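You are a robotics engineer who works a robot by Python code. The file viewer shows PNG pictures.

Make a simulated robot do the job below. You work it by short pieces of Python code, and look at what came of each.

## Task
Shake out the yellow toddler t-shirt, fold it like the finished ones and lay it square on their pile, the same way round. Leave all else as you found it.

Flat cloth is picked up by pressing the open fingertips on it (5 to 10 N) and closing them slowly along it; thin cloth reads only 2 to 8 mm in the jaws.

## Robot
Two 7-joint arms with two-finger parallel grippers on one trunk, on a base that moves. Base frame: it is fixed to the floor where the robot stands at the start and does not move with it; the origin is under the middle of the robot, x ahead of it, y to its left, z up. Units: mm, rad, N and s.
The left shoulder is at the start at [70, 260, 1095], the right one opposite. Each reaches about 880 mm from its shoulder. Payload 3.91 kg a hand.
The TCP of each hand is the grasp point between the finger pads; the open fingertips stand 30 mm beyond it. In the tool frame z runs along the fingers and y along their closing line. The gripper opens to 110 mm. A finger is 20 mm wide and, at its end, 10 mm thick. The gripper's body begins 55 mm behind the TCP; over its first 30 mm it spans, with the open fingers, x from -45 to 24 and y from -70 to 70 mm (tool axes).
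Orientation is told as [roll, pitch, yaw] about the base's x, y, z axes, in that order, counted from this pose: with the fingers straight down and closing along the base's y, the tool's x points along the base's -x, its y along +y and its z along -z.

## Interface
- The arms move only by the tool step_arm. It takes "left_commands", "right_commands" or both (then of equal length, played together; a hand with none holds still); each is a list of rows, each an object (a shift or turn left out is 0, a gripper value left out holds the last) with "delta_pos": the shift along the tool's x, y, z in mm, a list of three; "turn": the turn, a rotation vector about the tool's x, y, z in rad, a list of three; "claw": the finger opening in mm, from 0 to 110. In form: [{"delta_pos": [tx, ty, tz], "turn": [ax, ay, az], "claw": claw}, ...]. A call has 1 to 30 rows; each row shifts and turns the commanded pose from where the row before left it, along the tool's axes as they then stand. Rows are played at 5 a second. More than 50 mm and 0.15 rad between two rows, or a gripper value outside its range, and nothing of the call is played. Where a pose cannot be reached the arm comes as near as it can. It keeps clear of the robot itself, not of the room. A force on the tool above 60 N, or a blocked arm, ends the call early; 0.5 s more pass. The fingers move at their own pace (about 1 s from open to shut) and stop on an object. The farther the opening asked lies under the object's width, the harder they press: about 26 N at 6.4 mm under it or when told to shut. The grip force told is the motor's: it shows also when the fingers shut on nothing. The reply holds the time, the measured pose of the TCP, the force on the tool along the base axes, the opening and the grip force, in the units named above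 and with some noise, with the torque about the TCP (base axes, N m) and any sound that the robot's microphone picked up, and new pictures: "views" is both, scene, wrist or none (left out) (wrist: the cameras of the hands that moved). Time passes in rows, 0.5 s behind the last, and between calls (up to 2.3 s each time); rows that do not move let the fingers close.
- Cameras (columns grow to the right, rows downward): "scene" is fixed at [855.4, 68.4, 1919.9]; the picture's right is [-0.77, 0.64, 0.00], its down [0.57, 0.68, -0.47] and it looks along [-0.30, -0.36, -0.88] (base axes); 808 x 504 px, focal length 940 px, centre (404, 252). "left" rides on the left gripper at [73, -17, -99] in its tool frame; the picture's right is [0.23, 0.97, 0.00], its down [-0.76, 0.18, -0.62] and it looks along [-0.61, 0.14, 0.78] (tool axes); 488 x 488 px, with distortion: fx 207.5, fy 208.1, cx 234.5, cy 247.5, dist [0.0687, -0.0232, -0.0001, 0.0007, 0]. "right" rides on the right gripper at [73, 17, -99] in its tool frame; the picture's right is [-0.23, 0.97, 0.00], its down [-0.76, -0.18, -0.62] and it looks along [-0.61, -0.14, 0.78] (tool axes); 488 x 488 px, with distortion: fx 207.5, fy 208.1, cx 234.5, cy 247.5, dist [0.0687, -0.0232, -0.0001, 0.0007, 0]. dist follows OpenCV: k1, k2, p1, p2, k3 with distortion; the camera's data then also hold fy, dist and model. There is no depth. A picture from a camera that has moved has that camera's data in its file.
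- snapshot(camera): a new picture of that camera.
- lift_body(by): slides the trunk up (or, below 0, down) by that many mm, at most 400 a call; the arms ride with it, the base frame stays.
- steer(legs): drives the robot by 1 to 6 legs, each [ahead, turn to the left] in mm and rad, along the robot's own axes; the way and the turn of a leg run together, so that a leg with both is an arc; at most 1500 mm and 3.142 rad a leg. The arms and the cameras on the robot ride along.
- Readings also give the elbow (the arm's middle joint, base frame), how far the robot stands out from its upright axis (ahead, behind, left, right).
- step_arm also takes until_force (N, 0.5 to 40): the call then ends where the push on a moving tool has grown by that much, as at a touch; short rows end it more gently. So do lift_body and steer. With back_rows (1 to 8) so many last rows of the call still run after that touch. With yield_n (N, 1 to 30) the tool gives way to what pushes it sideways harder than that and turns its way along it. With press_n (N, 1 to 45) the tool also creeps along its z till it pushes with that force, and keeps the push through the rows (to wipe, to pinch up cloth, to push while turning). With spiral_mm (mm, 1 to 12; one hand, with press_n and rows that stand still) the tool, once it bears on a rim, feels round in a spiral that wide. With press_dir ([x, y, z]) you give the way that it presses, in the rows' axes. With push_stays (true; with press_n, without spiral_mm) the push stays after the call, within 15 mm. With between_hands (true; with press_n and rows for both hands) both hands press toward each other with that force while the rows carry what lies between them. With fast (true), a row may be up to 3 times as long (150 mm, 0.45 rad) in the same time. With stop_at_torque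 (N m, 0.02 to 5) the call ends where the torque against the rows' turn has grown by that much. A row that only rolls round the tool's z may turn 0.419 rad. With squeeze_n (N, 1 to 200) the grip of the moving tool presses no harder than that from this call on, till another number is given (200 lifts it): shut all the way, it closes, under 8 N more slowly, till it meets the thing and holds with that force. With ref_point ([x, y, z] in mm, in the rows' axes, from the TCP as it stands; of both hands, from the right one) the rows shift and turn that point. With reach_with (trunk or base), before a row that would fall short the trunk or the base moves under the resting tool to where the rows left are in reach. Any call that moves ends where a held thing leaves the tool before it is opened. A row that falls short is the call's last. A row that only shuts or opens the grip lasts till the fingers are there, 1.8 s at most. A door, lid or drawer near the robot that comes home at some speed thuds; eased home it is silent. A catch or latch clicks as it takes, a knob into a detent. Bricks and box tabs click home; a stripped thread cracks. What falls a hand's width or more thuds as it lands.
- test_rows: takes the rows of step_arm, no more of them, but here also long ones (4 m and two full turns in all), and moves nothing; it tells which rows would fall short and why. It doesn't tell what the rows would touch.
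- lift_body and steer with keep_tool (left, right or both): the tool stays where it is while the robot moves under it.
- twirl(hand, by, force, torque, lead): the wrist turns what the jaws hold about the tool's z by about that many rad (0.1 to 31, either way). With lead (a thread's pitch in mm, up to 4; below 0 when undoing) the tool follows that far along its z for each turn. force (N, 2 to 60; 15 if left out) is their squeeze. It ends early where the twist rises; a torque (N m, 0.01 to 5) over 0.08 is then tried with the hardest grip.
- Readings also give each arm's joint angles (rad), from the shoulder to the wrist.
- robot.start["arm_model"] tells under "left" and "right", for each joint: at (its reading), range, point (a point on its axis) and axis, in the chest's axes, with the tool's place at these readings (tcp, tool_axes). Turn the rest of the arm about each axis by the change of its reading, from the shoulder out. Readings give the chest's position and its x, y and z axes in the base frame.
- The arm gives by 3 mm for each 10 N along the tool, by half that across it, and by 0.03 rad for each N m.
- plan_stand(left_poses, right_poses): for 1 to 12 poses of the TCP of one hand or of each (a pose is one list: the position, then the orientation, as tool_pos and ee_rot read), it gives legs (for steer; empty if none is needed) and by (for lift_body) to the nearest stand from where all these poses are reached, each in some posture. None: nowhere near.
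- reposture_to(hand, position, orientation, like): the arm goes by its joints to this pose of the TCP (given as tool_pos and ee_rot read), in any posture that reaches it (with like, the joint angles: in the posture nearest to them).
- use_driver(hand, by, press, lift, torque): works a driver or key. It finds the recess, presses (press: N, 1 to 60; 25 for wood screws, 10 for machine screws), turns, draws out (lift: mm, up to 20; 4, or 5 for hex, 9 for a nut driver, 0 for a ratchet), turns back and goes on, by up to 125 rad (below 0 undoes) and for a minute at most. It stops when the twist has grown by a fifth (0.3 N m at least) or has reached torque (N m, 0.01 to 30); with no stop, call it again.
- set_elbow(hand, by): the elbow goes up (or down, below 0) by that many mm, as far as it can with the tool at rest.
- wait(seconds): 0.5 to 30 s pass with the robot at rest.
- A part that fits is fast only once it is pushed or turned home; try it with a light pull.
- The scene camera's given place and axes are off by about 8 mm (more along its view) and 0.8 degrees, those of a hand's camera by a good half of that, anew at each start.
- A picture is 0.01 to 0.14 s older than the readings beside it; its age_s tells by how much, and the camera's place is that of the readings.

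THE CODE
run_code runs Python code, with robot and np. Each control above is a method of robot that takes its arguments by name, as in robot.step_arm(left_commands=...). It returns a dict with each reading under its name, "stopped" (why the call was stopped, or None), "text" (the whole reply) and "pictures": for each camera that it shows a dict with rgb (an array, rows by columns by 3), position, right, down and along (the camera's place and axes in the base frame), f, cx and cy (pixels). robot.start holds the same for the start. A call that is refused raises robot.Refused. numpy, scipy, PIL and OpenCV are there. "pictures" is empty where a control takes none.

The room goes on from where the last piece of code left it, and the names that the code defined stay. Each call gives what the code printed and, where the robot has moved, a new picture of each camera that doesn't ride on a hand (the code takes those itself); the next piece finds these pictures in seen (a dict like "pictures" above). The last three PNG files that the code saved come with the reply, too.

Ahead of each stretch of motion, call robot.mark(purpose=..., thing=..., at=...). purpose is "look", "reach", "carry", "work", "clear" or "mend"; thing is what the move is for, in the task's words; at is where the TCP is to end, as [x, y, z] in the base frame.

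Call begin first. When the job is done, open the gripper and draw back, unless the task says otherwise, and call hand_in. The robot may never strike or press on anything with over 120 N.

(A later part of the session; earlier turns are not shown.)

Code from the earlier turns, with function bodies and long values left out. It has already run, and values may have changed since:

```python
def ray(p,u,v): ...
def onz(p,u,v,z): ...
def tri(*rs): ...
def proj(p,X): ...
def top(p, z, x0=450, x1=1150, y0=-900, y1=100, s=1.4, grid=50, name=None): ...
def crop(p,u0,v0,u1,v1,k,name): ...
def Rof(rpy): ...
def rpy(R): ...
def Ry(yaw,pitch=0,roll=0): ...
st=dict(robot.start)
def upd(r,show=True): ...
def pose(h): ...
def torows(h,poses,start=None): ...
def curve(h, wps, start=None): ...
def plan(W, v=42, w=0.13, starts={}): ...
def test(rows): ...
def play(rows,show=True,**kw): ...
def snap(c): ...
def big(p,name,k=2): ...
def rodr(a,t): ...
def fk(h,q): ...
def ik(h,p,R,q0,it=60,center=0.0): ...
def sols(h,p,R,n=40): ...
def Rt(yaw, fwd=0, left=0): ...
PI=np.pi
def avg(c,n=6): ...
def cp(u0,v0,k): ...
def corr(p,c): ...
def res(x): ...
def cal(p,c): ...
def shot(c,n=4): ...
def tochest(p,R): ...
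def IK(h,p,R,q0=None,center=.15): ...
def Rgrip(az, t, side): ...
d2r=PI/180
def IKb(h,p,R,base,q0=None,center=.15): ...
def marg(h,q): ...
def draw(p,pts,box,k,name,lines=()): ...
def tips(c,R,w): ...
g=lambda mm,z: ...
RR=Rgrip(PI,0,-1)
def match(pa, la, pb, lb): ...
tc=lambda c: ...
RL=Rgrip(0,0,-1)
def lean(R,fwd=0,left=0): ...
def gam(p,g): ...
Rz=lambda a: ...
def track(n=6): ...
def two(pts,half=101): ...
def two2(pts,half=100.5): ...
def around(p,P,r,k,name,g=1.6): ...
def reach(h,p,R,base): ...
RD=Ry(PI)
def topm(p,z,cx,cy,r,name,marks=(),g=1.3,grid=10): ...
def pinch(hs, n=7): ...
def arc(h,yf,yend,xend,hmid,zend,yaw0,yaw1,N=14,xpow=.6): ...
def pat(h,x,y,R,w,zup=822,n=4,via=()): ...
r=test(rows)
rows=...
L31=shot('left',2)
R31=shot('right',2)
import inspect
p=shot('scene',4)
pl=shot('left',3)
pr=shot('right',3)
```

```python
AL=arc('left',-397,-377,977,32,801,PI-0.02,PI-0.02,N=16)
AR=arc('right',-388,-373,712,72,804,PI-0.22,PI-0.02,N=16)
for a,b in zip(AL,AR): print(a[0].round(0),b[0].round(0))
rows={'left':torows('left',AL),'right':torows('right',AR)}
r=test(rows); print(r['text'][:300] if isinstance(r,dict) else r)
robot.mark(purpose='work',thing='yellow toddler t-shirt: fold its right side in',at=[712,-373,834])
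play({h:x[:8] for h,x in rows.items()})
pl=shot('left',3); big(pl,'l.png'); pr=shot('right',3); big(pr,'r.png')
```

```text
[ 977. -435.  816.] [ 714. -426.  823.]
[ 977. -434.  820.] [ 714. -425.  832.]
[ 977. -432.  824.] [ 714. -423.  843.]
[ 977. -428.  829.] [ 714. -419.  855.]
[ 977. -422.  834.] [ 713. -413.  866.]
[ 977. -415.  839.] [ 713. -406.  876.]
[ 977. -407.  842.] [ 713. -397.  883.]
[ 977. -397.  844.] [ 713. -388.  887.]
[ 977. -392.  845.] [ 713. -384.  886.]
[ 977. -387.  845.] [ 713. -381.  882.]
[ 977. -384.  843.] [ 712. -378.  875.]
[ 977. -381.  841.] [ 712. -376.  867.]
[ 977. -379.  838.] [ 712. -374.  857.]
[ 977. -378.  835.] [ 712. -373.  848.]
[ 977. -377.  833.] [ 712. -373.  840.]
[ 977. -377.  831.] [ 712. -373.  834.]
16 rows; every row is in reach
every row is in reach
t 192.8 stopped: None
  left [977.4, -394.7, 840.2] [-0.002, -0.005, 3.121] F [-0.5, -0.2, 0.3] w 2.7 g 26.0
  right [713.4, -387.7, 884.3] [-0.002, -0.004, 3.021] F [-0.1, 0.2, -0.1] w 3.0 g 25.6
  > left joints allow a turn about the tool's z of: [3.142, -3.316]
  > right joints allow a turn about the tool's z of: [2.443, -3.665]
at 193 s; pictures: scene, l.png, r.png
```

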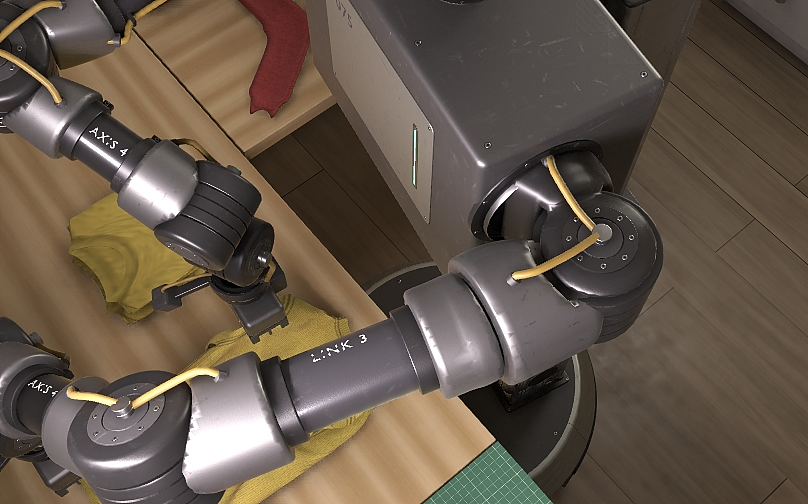

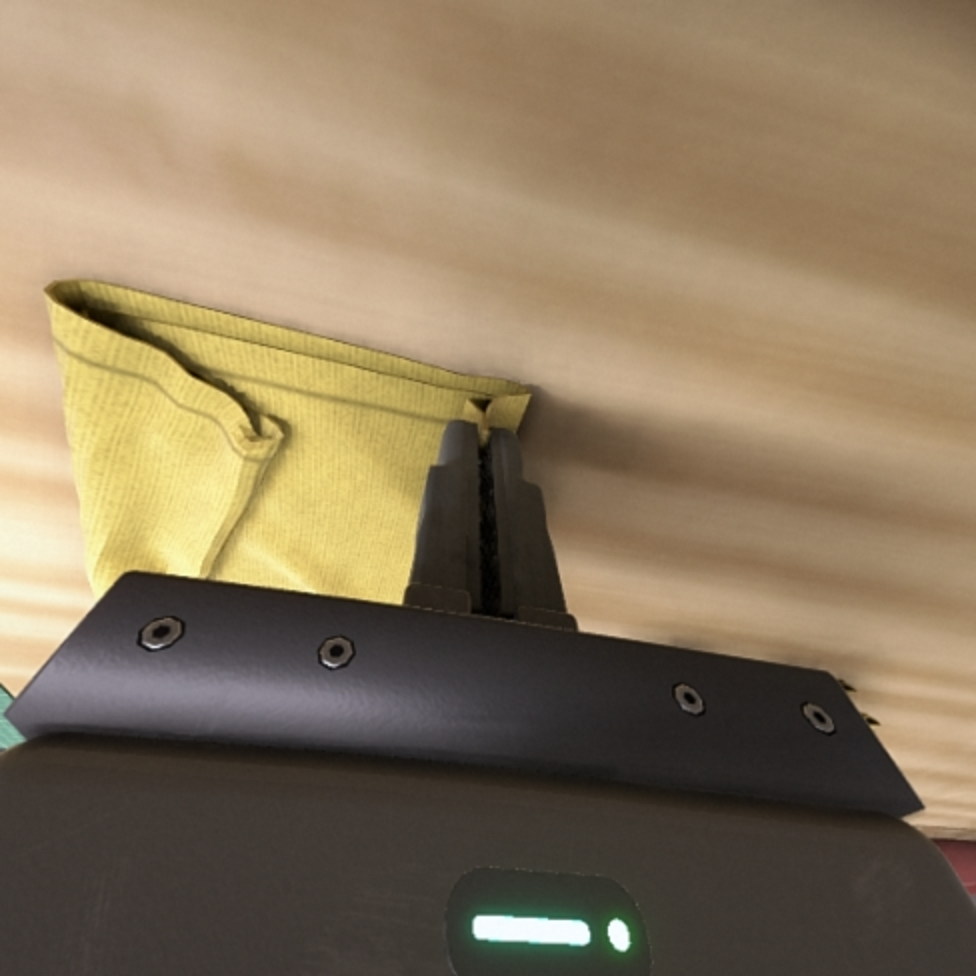

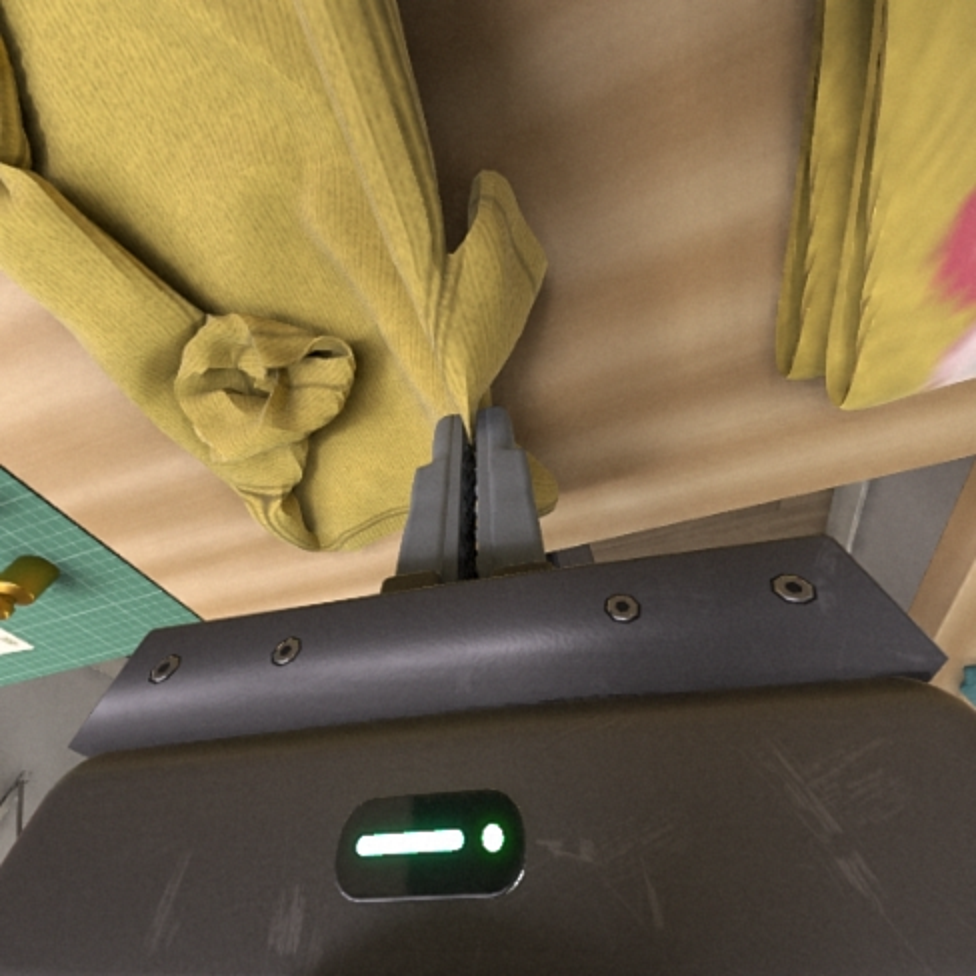

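```python
topm(pl,783,960,-350,130,'a.png',grid=20)
topm(pr,783,740,-350,150,'b.png',grid=20)
crop(gam(pl,1.2),200,170,300,240,10,'c.png')
```

```text
at 193 s; pictures: a.png, b.png, c.png
```

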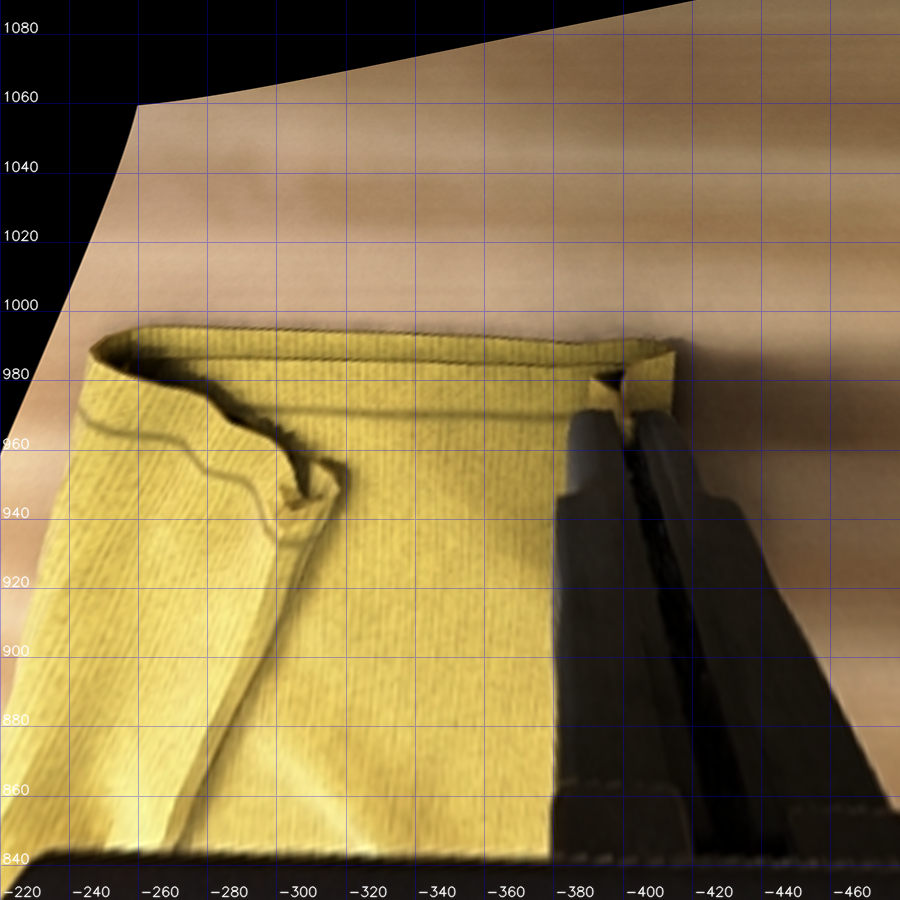

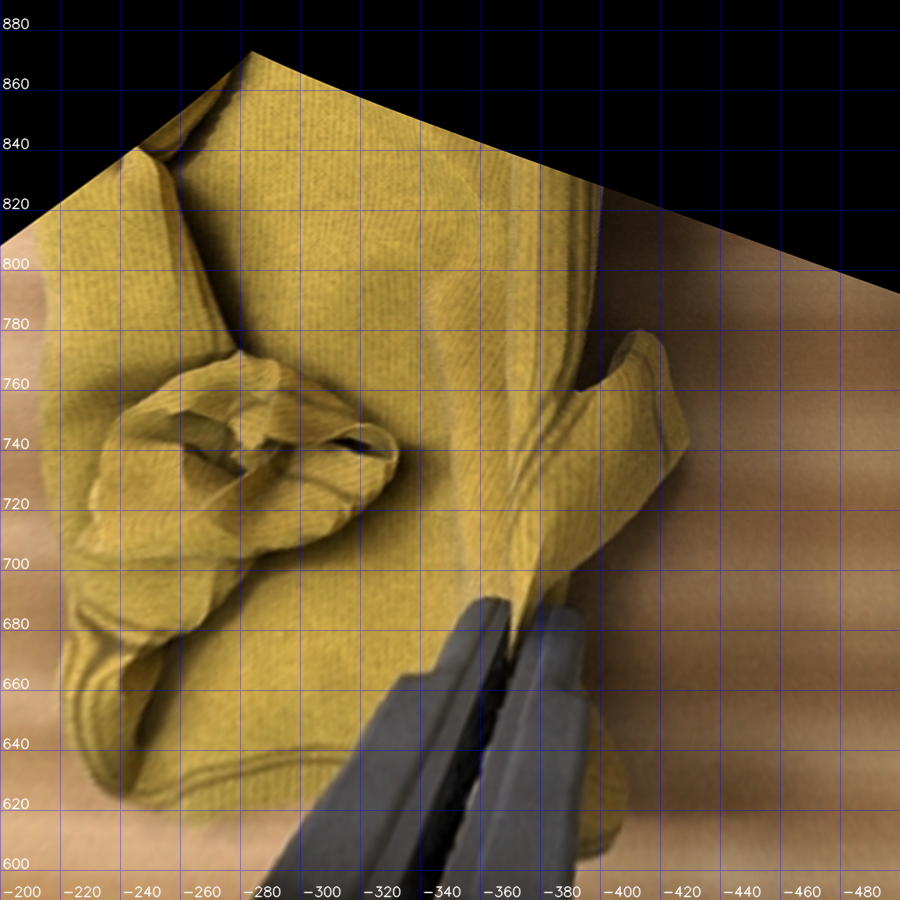

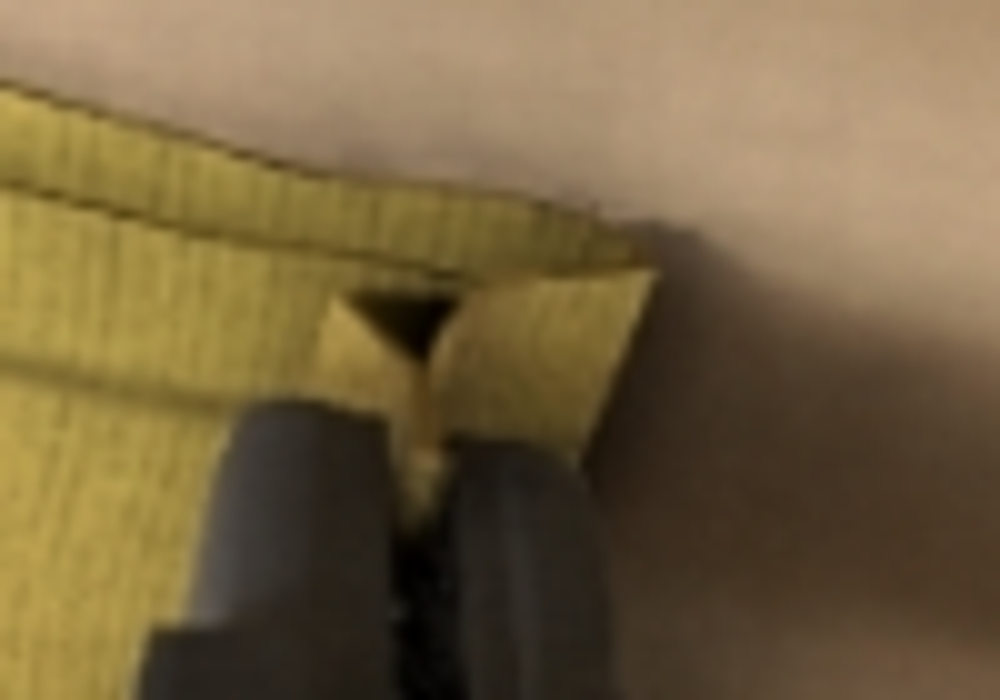

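```python
pL,RL0=pose('left'); pR,RR0=pose('right')
WL=[([977,-380,843],Ry(PI-0.02),0),([976,-367,838],Ry(PI-0.02),0),([976,-362,827],Ry(PI-0.02),0)]
WR=[([713,-381,876],Ry(PI-0.09),0),([712,-374,853],Ry(PI-0.04),0),([712,-371,830],Ry(PI-0.02),0)]
rows=plan({'left':WL,'right':WR},v=9)
print(len(rows['left']))
play(rows)
pl=shot('left',3); big(pl,'l.png'); pr=shot('right',3); big(pr,'r.png')
```

```text
7
t 195.3 stopped: None
  left [975.5, -362.4, 828.5] [0.0, 0.0, 3.126] F [-0.3, -0.2, 0.4] w 2.7 g 25.7
  right [712.3, -371.1, 830.3] [0.0, 0.002, 3.119] F [-0.3, 0.1, 0.4] w 3.0 g 26.7
  > left joints allow a turn about the tool's z of: [3.142, -3.316]
  > right joints allow a turn about the tool's z of: [2.618, -3.491]
at 195 s; pictures: scene, l.png, r.png
```

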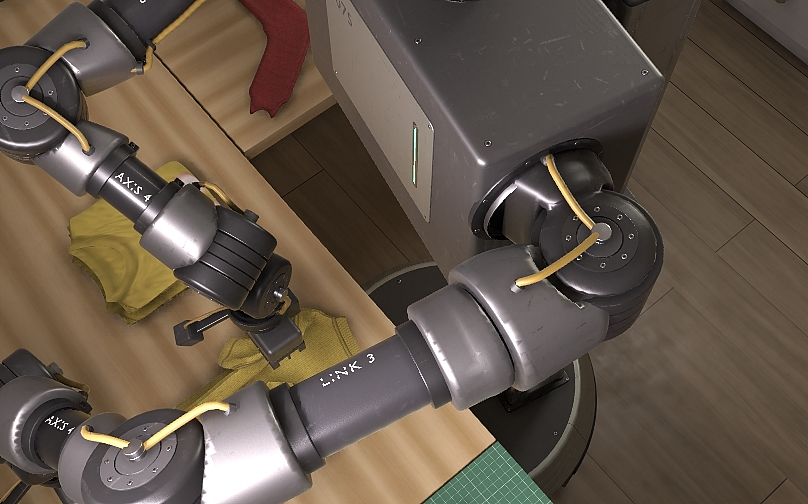

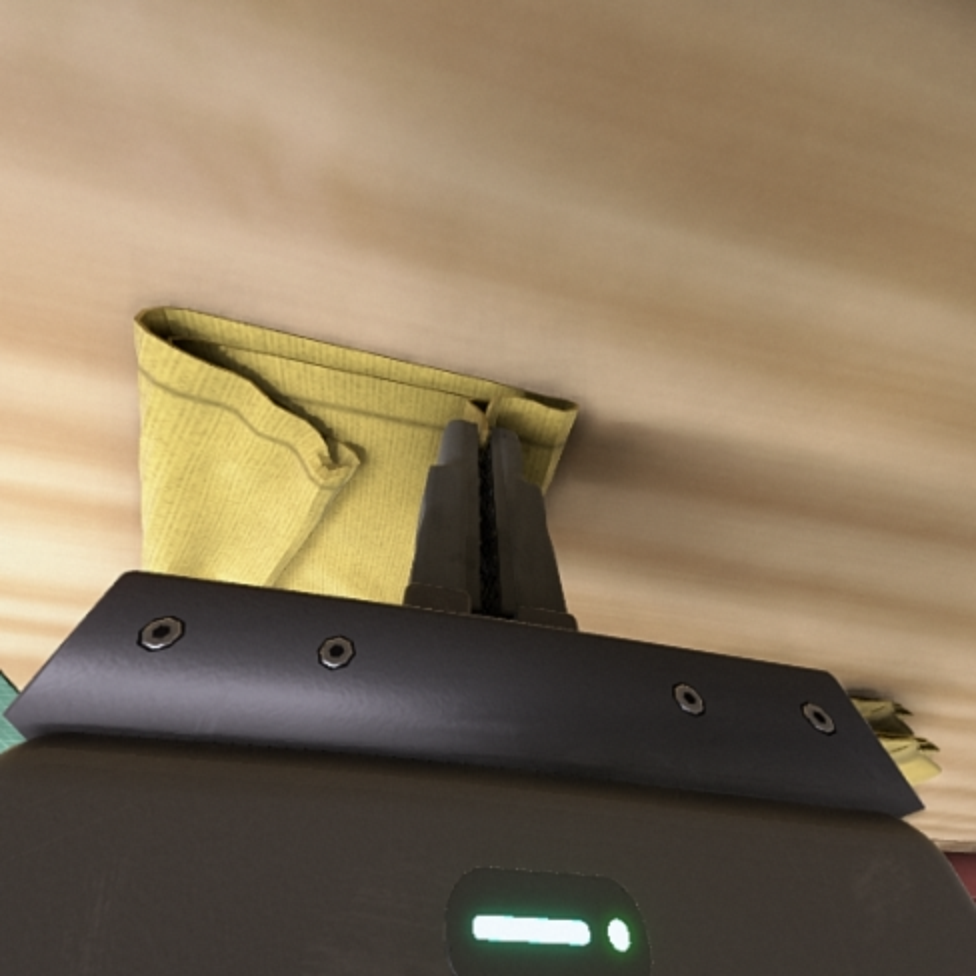

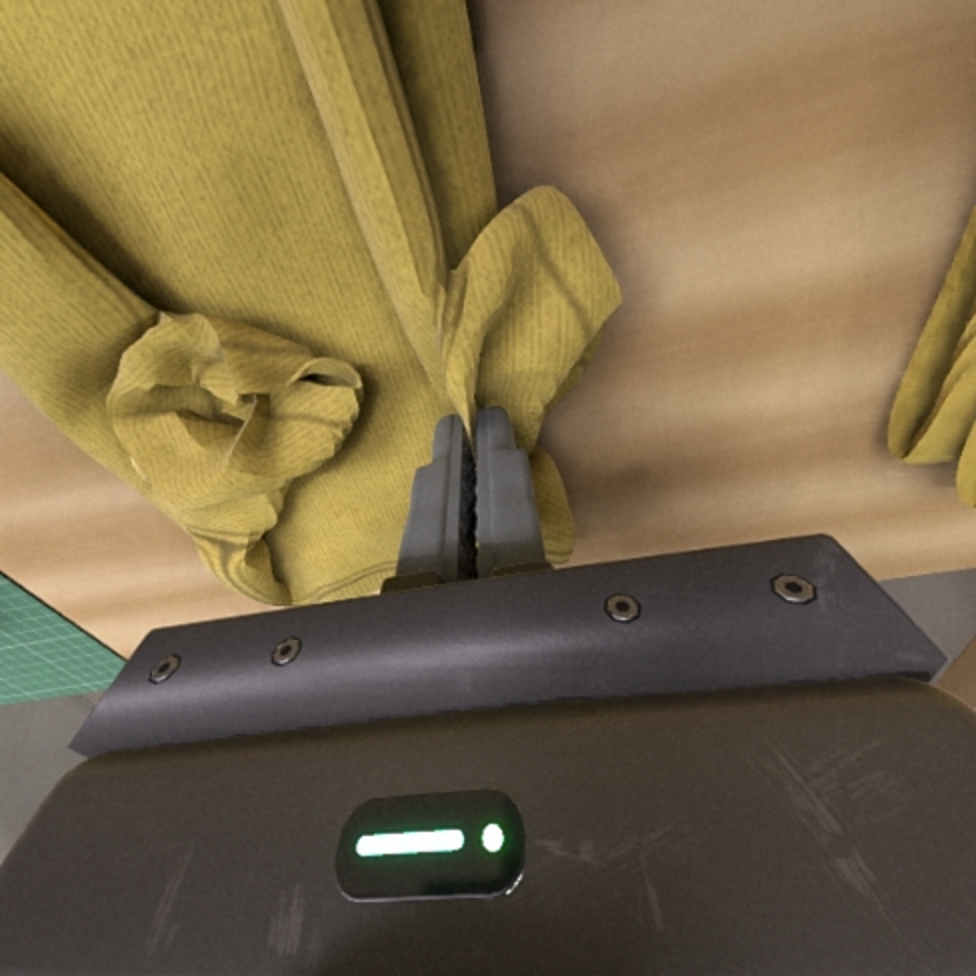

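```python
topm(pl,790,940,-330,130,'a.png',grid=20)
topm(pr,792,740,-340,140,'b.png',grid=20)
p=shot('scene',4); topm(p,792,740,-400,180,'c.png',grid=20)
```

```text
at 195 s; pictures: a.png, b.png, c.png
```

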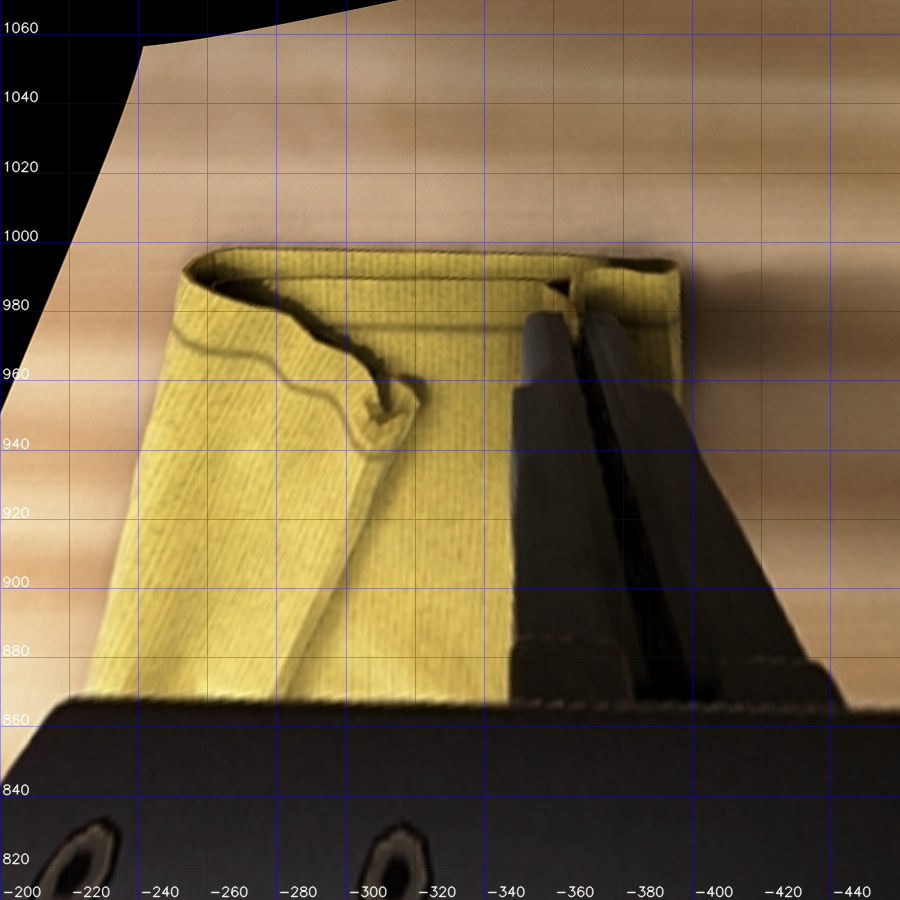

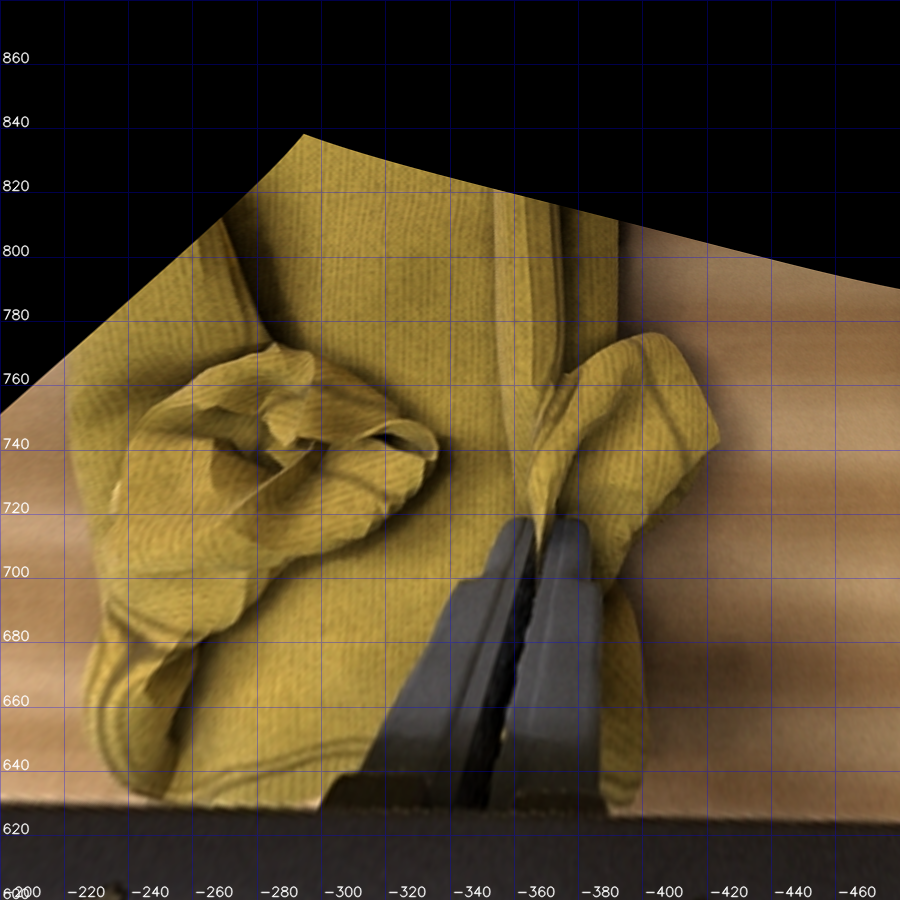

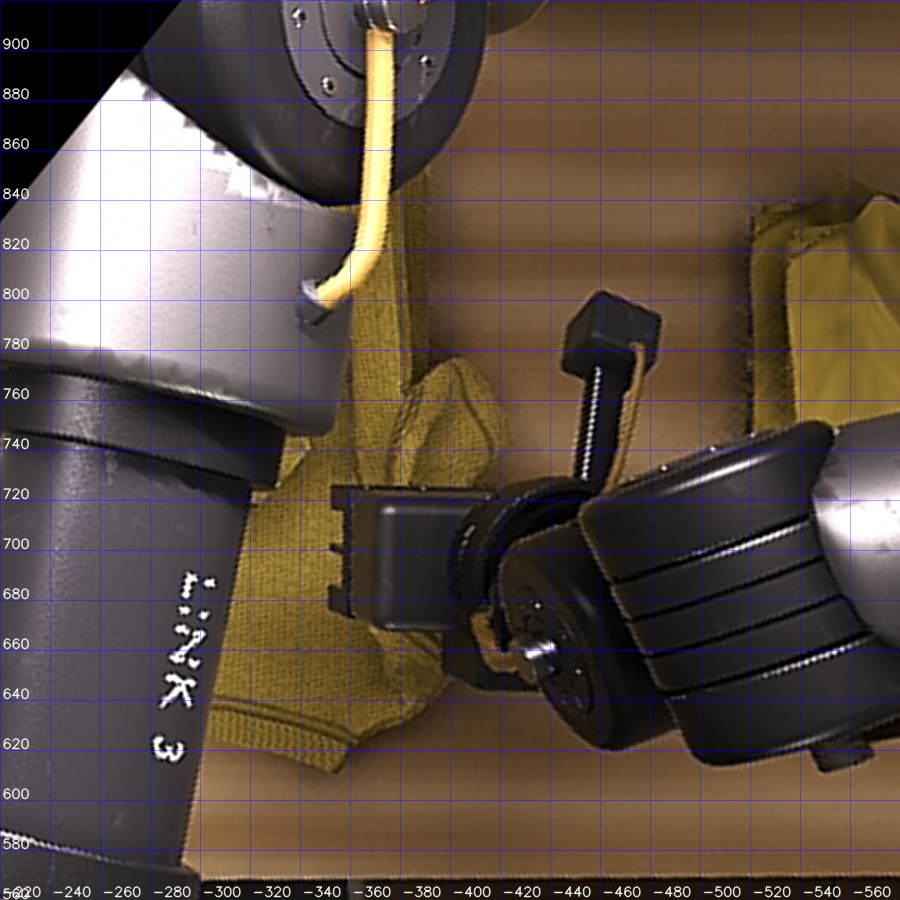

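```python
robot.mark(purpose='clear',thing='yellow toddler t-shirt: let go of the right flap',at=[730,-385,895])
R0=Ry(PI-0.02)
def rel(h,x,y,dy,zs,up):
    p,R=pose(h)
    L=[(p+[0,0,-2],R,16),(p+[0,0,-4],R,16),(np.array([x,y+2,zs+30]),R,16)]
    for a in (.2,.45,.72,1.): L.append((np.array([x,y+dy*a,zs+30+(3 if a==1 else 0)]),R,16))
    e=np.array([x,y+dy,zs+33]); up=np.array(up,float)
    L+= [(e+[0,4,14],R,16),(e*[.75,.75,0]+up*[.25,.25,0]+[0,4,e[2]+36],R,16),(e*[.3,.3,0]+up*[.7,.7,0]+[0,0,up[2]-8],R,30),(up,R,30)]
    return torows(h,L)
rows={'left':rel('left',975.5,-362,20,791,[965,-325,900]),'right':rel('right',712,-371,28,793,[722,-375,900])}
print([round(np.linalg.norm(r['delta_pos'])) for r in rows['right']],[round(np.linalg.norm(r['delta_pos'])) for r in rows['left']])
print(test(rows)['text'][:200])
play(rows)
pl=shot('left',3); big(pl,'l.png'); pr=shot('right',3); big(pr,'r.png')
```

```text
[2, 2, 4, 4, 7, 8, 8, 15, 24, 35, 13] [2, 2, 4, 2, 5, 5, 6, 15, 23, 33, 10]
11 rows; every row is in reach
every row is in reach
t 197.9 stopped: None
  left [987.0, -400.7, 899.7] [0.002, -0.002, 3.124] F [-0.2, 0.3, 0.3] w 29.7 g 0.0
  right [702.9, -367.1, 899.6] [0.004, -0.004, 3.119] F [-0.4, 0.0, 0.1] w 30.0 g 0.0
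  > left joints allow a turn about the tool's z of: [3.142, -3.316]
  > right joints allow a turn about the tool's z of: [2.443, -3.491]
at 198 s; pictures: scene, l.png, r.png
```

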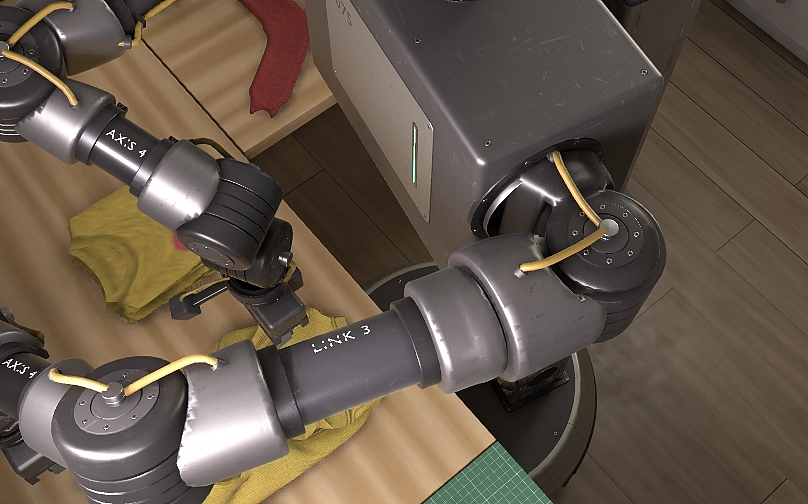

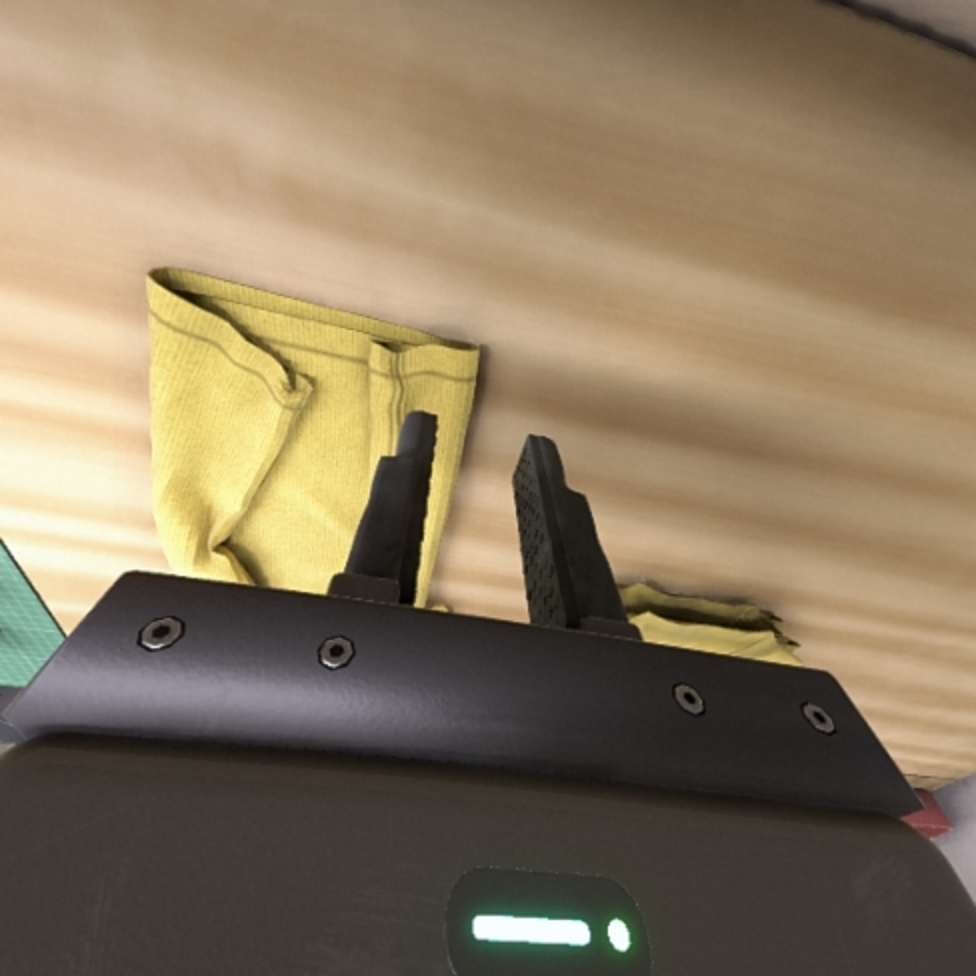

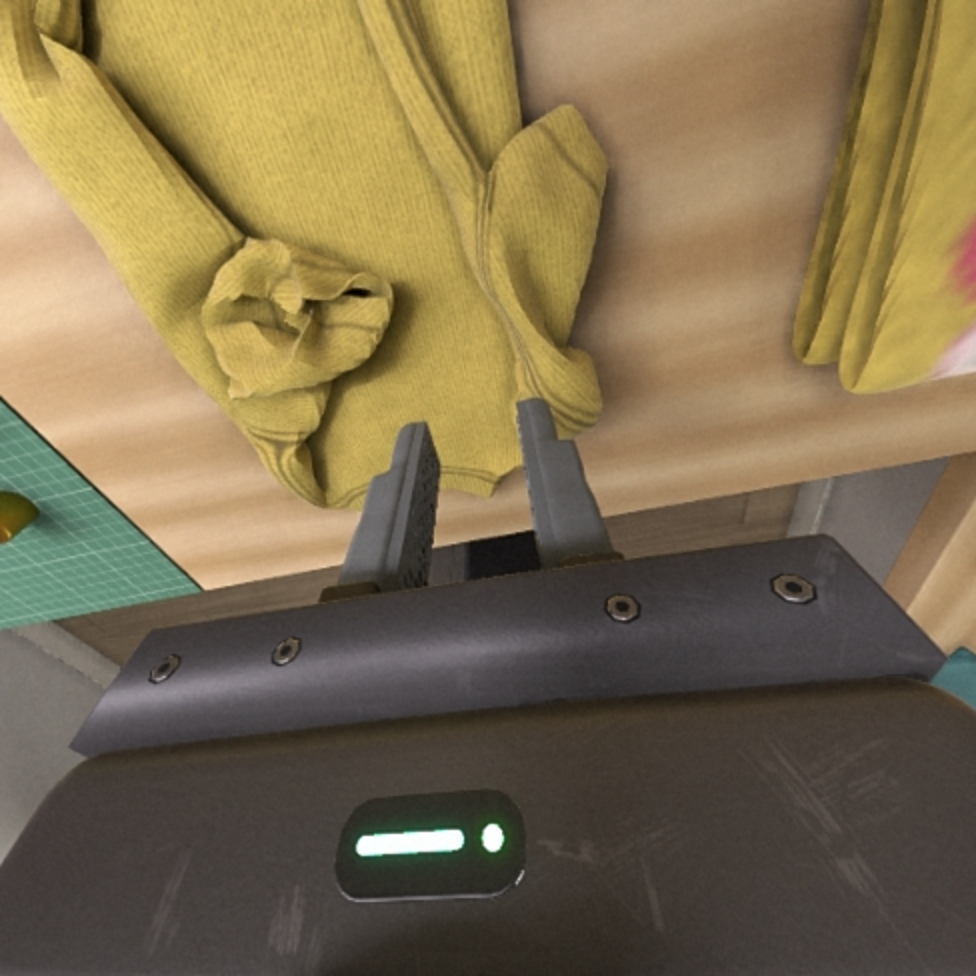

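```python
R0=np.diag([-1.,1.,-1.])
print(pose('left'),pose('right'),Ry(PI))
```

```text
(array([ 987. , -400.7,  899.7]), array([[ 1.  , -0.02, -0.  ],
       [-0.02, -1.  , -0.  ],
       [-0.  ,  0.  , -1.  ]])) (array([ 702.9, -367.1,  899.6]), array([[ 1.  , -0.02, -0.  ],
       [-0.02, -1.  , -0.  ],
       [-0.  ,  0.  , -1.  ]])) [[ 1. -0.  0.]
 [-0. -1.  0.]
 [ 0.  0. -1.]]
at 198 s; pictures: none, as the robot has not moved
```

```python
print(np.allclose(Ry(PI),RD))
pl=shot('left',4); pr=shot('right',4); p=shot('scene',4)
topm(pl,788,900,-320,140,'a.png',grid=20)
topm(pr,790,740,-320,140,'b.png',grid=20)
topm(p,790,740,-340,180,'c.png',grid=20)
```

```text
True
at 198 s; pictures: a.png, b.png, c.png
```

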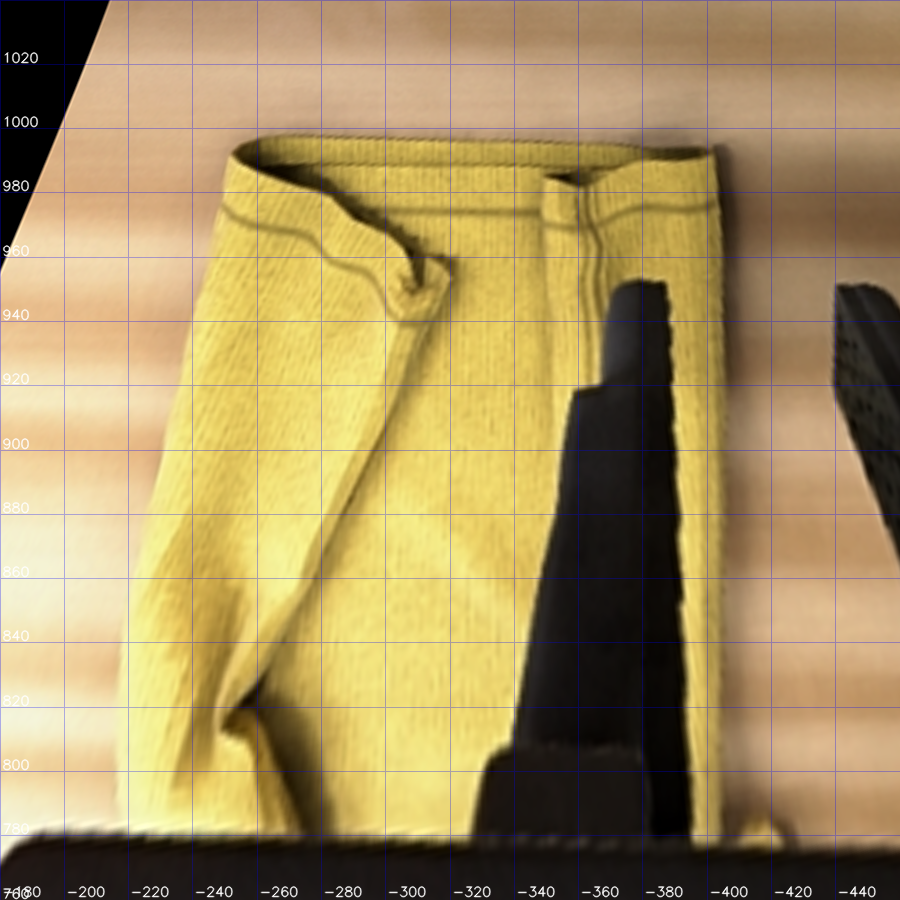

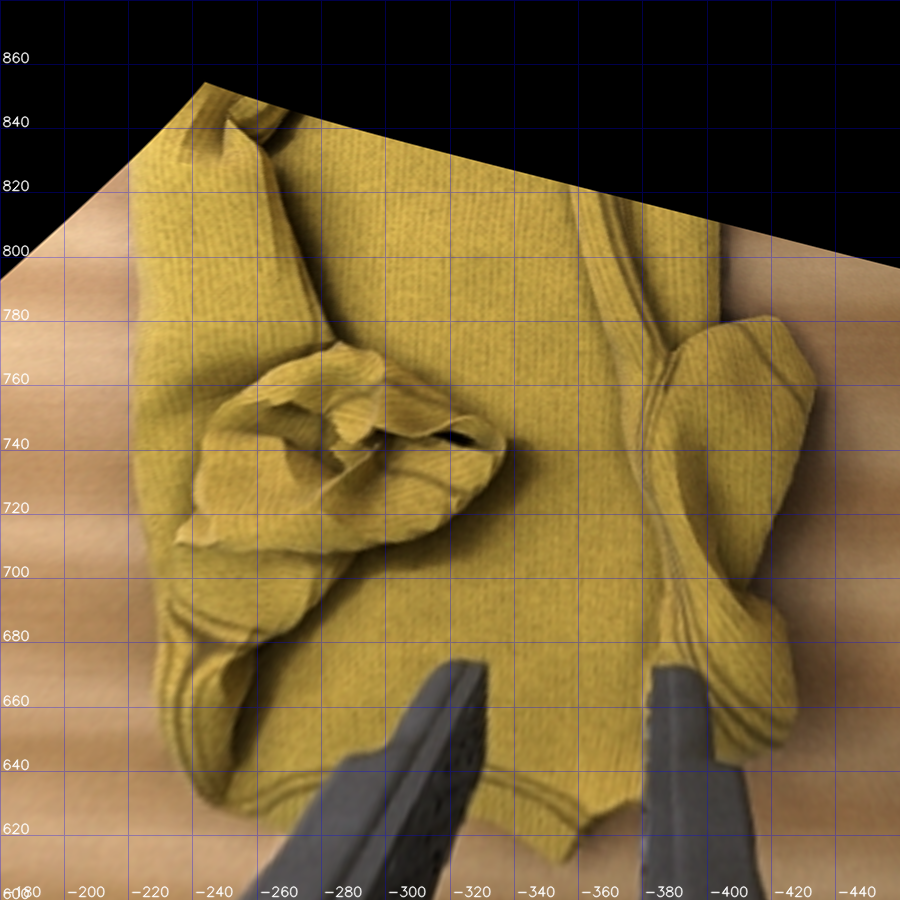

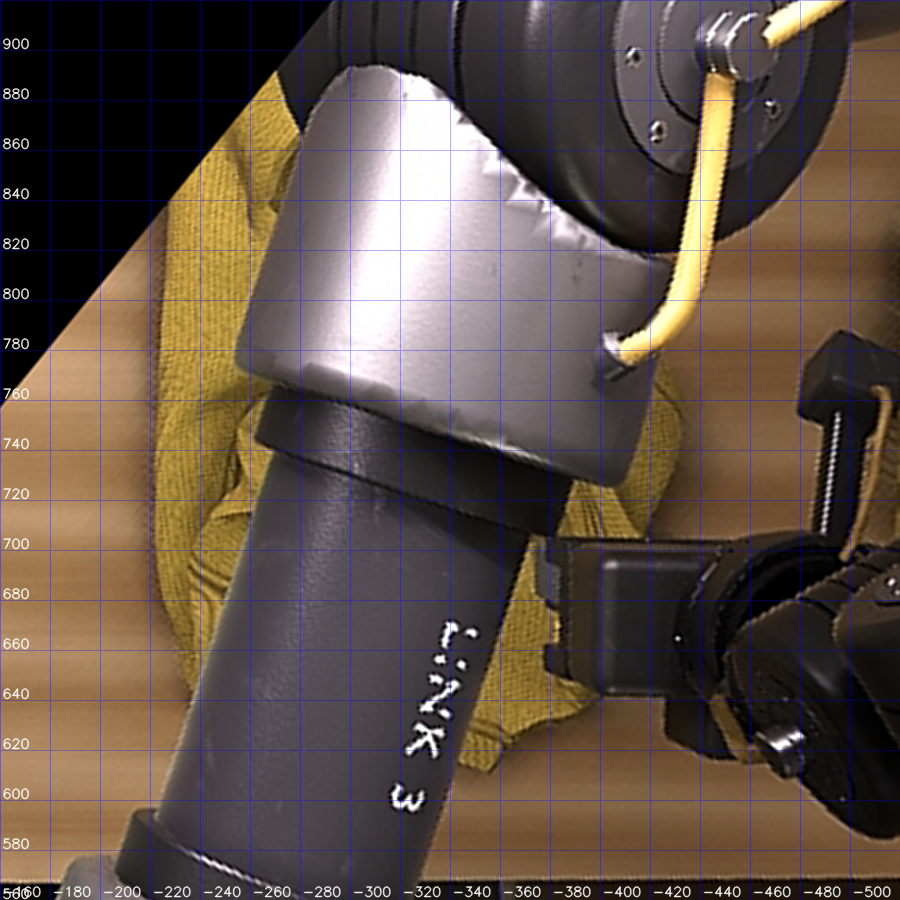

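```python
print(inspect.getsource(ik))
print({k:v for k,v in st.items() if k not in('text',)})
for base in [(405,-338,0,1235),(405,-338,0.05,1235),(375,-332,0,1235)]:
    print(base)
    for h,P,R in [('right',(750,-424,815),Ry(PI-.35)),('right',(750,-305,845),Ry(PI+.2)),
                  ('left',(650,-248,812),RL),('left',(650,-248,812),lean(RL,.3,-.15)),('right',(650,-365,812),RR),('right',(650,-365,812),lean(RR,.3,.15)),
                  ('left',(810,-248,990),lean(RL,0,-.15)),('right',(810,-365,990),lean(RR,0,.15)),
                  ('left',(985,-255,830),lean(RL,0,-.15)),('right',(985,-372,830),lean(RR,0,.15)),('left',(1015,-255,830),lean(RL,0,-.15)),('right',(1015,-372,830),lean(RR,0,.15))]:
        o=IKb(h,P,R,base); print(' ',h,P,[np.round(x,2) for x in o])
```

```text
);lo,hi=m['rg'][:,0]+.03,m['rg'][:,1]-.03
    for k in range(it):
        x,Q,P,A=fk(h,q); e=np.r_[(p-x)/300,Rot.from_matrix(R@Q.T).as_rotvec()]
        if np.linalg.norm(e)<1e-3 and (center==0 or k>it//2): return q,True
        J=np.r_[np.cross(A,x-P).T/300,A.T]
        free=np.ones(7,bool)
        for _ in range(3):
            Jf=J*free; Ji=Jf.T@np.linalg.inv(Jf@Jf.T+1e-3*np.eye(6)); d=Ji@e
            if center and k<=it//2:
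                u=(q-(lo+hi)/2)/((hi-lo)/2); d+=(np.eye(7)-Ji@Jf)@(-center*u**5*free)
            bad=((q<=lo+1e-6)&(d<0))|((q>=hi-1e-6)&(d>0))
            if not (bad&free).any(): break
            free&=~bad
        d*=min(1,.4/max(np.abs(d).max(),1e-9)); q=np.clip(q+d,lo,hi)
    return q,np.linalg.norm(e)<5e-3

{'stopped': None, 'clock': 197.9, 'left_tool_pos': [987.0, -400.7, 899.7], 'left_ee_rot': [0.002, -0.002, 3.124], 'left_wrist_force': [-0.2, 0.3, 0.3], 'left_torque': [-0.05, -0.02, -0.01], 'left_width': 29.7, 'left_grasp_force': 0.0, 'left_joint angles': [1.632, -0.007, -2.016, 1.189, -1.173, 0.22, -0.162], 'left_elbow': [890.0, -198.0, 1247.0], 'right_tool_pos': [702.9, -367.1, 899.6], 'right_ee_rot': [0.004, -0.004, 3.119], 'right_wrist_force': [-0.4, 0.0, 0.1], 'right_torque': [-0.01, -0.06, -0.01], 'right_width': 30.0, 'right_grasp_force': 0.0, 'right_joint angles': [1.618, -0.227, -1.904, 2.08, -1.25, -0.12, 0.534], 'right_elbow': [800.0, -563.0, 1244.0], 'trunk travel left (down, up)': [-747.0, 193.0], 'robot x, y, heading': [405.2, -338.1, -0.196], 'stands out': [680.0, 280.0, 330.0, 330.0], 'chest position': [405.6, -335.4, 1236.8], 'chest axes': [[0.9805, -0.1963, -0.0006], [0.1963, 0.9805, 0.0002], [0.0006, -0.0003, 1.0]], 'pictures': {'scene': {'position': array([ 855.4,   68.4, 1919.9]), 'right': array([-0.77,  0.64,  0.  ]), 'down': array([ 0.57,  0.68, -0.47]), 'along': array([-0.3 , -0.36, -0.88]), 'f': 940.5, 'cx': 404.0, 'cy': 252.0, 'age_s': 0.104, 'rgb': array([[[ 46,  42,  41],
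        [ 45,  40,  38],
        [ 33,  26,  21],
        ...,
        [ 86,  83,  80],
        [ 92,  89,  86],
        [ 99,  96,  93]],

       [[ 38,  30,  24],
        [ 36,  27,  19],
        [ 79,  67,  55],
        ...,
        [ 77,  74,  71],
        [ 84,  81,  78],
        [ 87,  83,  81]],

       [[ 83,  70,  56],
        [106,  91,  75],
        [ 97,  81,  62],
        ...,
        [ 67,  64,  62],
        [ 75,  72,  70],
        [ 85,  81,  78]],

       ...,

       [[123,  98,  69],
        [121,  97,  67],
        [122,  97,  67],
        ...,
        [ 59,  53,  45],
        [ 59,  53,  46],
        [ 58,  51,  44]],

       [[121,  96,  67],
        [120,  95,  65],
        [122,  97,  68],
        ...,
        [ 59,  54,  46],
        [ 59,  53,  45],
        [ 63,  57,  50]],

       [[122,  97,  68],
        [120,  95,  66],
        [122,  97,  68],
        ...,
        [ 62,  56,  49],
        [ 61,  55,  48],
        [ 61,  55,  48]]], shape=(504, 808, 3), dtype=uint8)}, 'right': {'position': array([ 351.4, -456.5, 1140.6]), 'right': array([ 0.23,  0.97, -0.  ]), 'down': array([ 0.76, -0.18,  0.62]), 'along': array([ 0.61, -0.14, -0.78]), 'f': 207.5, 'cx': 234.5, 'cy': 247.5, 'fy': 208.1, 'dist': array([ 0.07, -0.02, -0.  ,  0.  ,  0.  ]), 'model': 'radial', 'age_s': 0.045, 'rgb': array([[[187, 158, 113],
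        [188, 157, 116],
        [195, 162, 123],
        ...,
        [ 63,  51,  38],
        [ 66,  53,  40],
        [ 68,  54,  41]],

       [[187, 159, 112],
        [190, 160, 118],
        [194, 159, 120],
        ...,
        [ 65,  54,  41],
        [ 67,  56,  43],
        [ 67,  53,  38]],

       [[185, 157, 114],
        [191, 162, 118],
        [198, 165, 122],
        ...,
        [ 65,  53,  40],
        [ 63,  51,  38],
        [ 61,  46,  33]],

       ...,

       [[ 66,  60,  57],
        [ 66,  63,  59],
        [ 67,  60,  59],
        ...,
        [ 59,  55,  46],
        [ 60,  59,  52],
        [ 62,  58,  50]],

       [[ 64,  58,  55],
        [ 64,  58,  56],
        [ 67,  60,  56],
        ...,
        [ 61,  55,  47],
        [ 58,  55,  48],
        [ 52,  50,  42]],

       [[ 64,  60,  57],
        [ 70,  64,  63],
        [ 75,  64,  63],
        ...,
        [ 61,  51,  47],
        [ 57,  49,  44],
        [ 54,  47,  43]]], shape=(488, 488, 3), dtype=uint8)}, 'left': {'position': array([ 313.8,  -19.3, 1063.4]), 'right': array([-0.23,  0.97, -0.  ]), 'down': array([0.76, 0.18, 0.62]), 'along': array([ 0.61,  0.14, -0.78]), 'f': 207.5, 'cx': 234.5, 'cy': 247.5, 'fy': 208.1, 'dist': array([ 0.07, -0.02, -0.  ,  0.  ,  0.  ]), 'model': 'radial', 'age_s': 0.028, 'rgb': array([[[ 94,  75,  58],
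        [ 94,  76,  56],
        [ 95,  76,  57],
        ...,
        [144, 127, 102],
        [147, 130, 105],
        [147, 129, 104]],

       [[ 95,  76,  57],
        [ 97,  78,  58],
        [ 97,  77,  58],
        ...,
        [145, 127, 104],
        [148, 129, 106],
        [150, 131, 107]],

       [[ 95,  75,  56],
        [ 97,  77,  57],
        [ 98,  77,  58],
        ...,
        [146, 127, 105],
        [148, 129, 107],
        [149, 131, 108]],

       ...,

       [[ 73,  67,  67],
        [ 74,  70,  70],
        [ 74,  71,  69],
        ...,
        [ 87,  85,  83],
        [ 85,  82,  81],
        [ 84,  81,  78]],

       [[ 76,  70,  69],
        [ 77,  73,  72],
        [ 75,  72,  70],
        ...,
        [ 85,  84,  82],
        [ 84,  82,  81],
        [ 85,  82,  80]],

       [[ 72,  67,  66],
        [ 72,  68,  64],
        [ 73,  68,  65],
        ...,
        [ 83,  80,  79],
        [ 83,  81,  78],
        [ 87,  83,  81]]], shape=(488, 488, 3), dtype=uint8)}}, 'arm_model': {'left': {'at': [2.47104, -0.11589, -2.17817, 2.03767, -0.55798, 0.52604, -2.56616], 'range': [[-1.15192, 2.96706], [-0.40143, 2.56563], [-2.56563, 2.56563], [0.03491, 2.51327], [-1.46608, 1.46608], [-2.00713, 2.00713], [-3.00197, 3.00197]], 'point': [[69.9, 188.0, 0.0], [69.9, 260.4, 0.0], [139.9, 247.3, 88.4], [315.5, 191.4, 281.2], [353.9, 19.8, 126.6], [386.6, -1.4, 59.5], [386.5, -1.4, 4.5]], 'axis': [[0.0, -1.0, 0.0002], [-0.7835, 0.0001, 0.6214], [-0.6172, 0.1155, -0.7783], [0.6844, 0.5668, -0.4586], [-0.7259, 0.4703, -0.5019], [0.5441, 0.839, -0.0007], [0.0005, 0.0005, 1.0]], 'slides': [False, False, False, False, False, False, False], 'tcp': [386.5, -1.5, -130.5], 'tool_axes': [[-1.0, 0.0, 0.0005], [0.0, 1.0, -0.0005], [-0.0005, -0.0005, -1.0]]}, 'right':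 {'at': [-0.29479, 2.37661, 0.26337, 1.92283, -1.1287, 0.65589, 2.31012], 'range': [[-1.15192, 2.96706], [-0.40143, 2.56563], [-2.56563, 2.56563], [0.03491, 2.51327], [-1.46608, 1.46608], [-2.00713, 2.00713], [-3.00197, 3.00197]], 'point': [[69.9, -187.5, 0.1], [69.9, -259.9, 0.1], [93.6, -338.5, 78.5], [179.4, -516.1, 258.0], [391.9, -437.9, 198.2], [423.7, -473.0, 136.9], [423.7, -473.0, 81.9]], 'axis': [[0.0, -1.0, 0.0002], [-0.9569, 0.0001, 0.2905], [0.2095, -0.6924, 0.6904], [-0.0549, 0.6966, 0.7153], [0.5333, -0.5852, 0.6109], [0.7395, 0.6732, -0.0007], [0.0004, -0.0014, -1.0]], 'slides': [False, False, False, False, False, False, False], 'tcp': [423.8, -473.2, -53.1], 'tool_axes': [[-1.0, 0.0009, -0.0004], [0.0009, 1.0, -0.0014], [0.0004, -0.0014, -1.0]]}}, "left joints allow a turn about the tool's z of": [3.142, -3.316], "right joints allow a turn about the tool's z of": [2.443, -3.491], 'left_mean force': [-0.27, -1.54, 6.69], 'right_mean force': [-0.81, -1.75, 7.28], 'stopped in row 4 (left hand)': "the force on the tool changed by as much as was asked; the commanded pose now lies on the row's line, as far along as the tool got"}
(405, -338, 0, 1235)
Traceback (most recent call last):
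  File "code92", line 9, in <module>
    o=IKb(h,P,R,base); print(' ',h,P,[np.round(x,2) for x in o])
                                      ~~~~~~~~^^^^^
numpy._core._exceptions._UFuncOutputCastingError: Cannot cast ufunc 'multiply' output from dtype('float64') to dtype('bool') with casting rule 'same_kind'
at 198 s; pictures: none, as the robot has not moved
```

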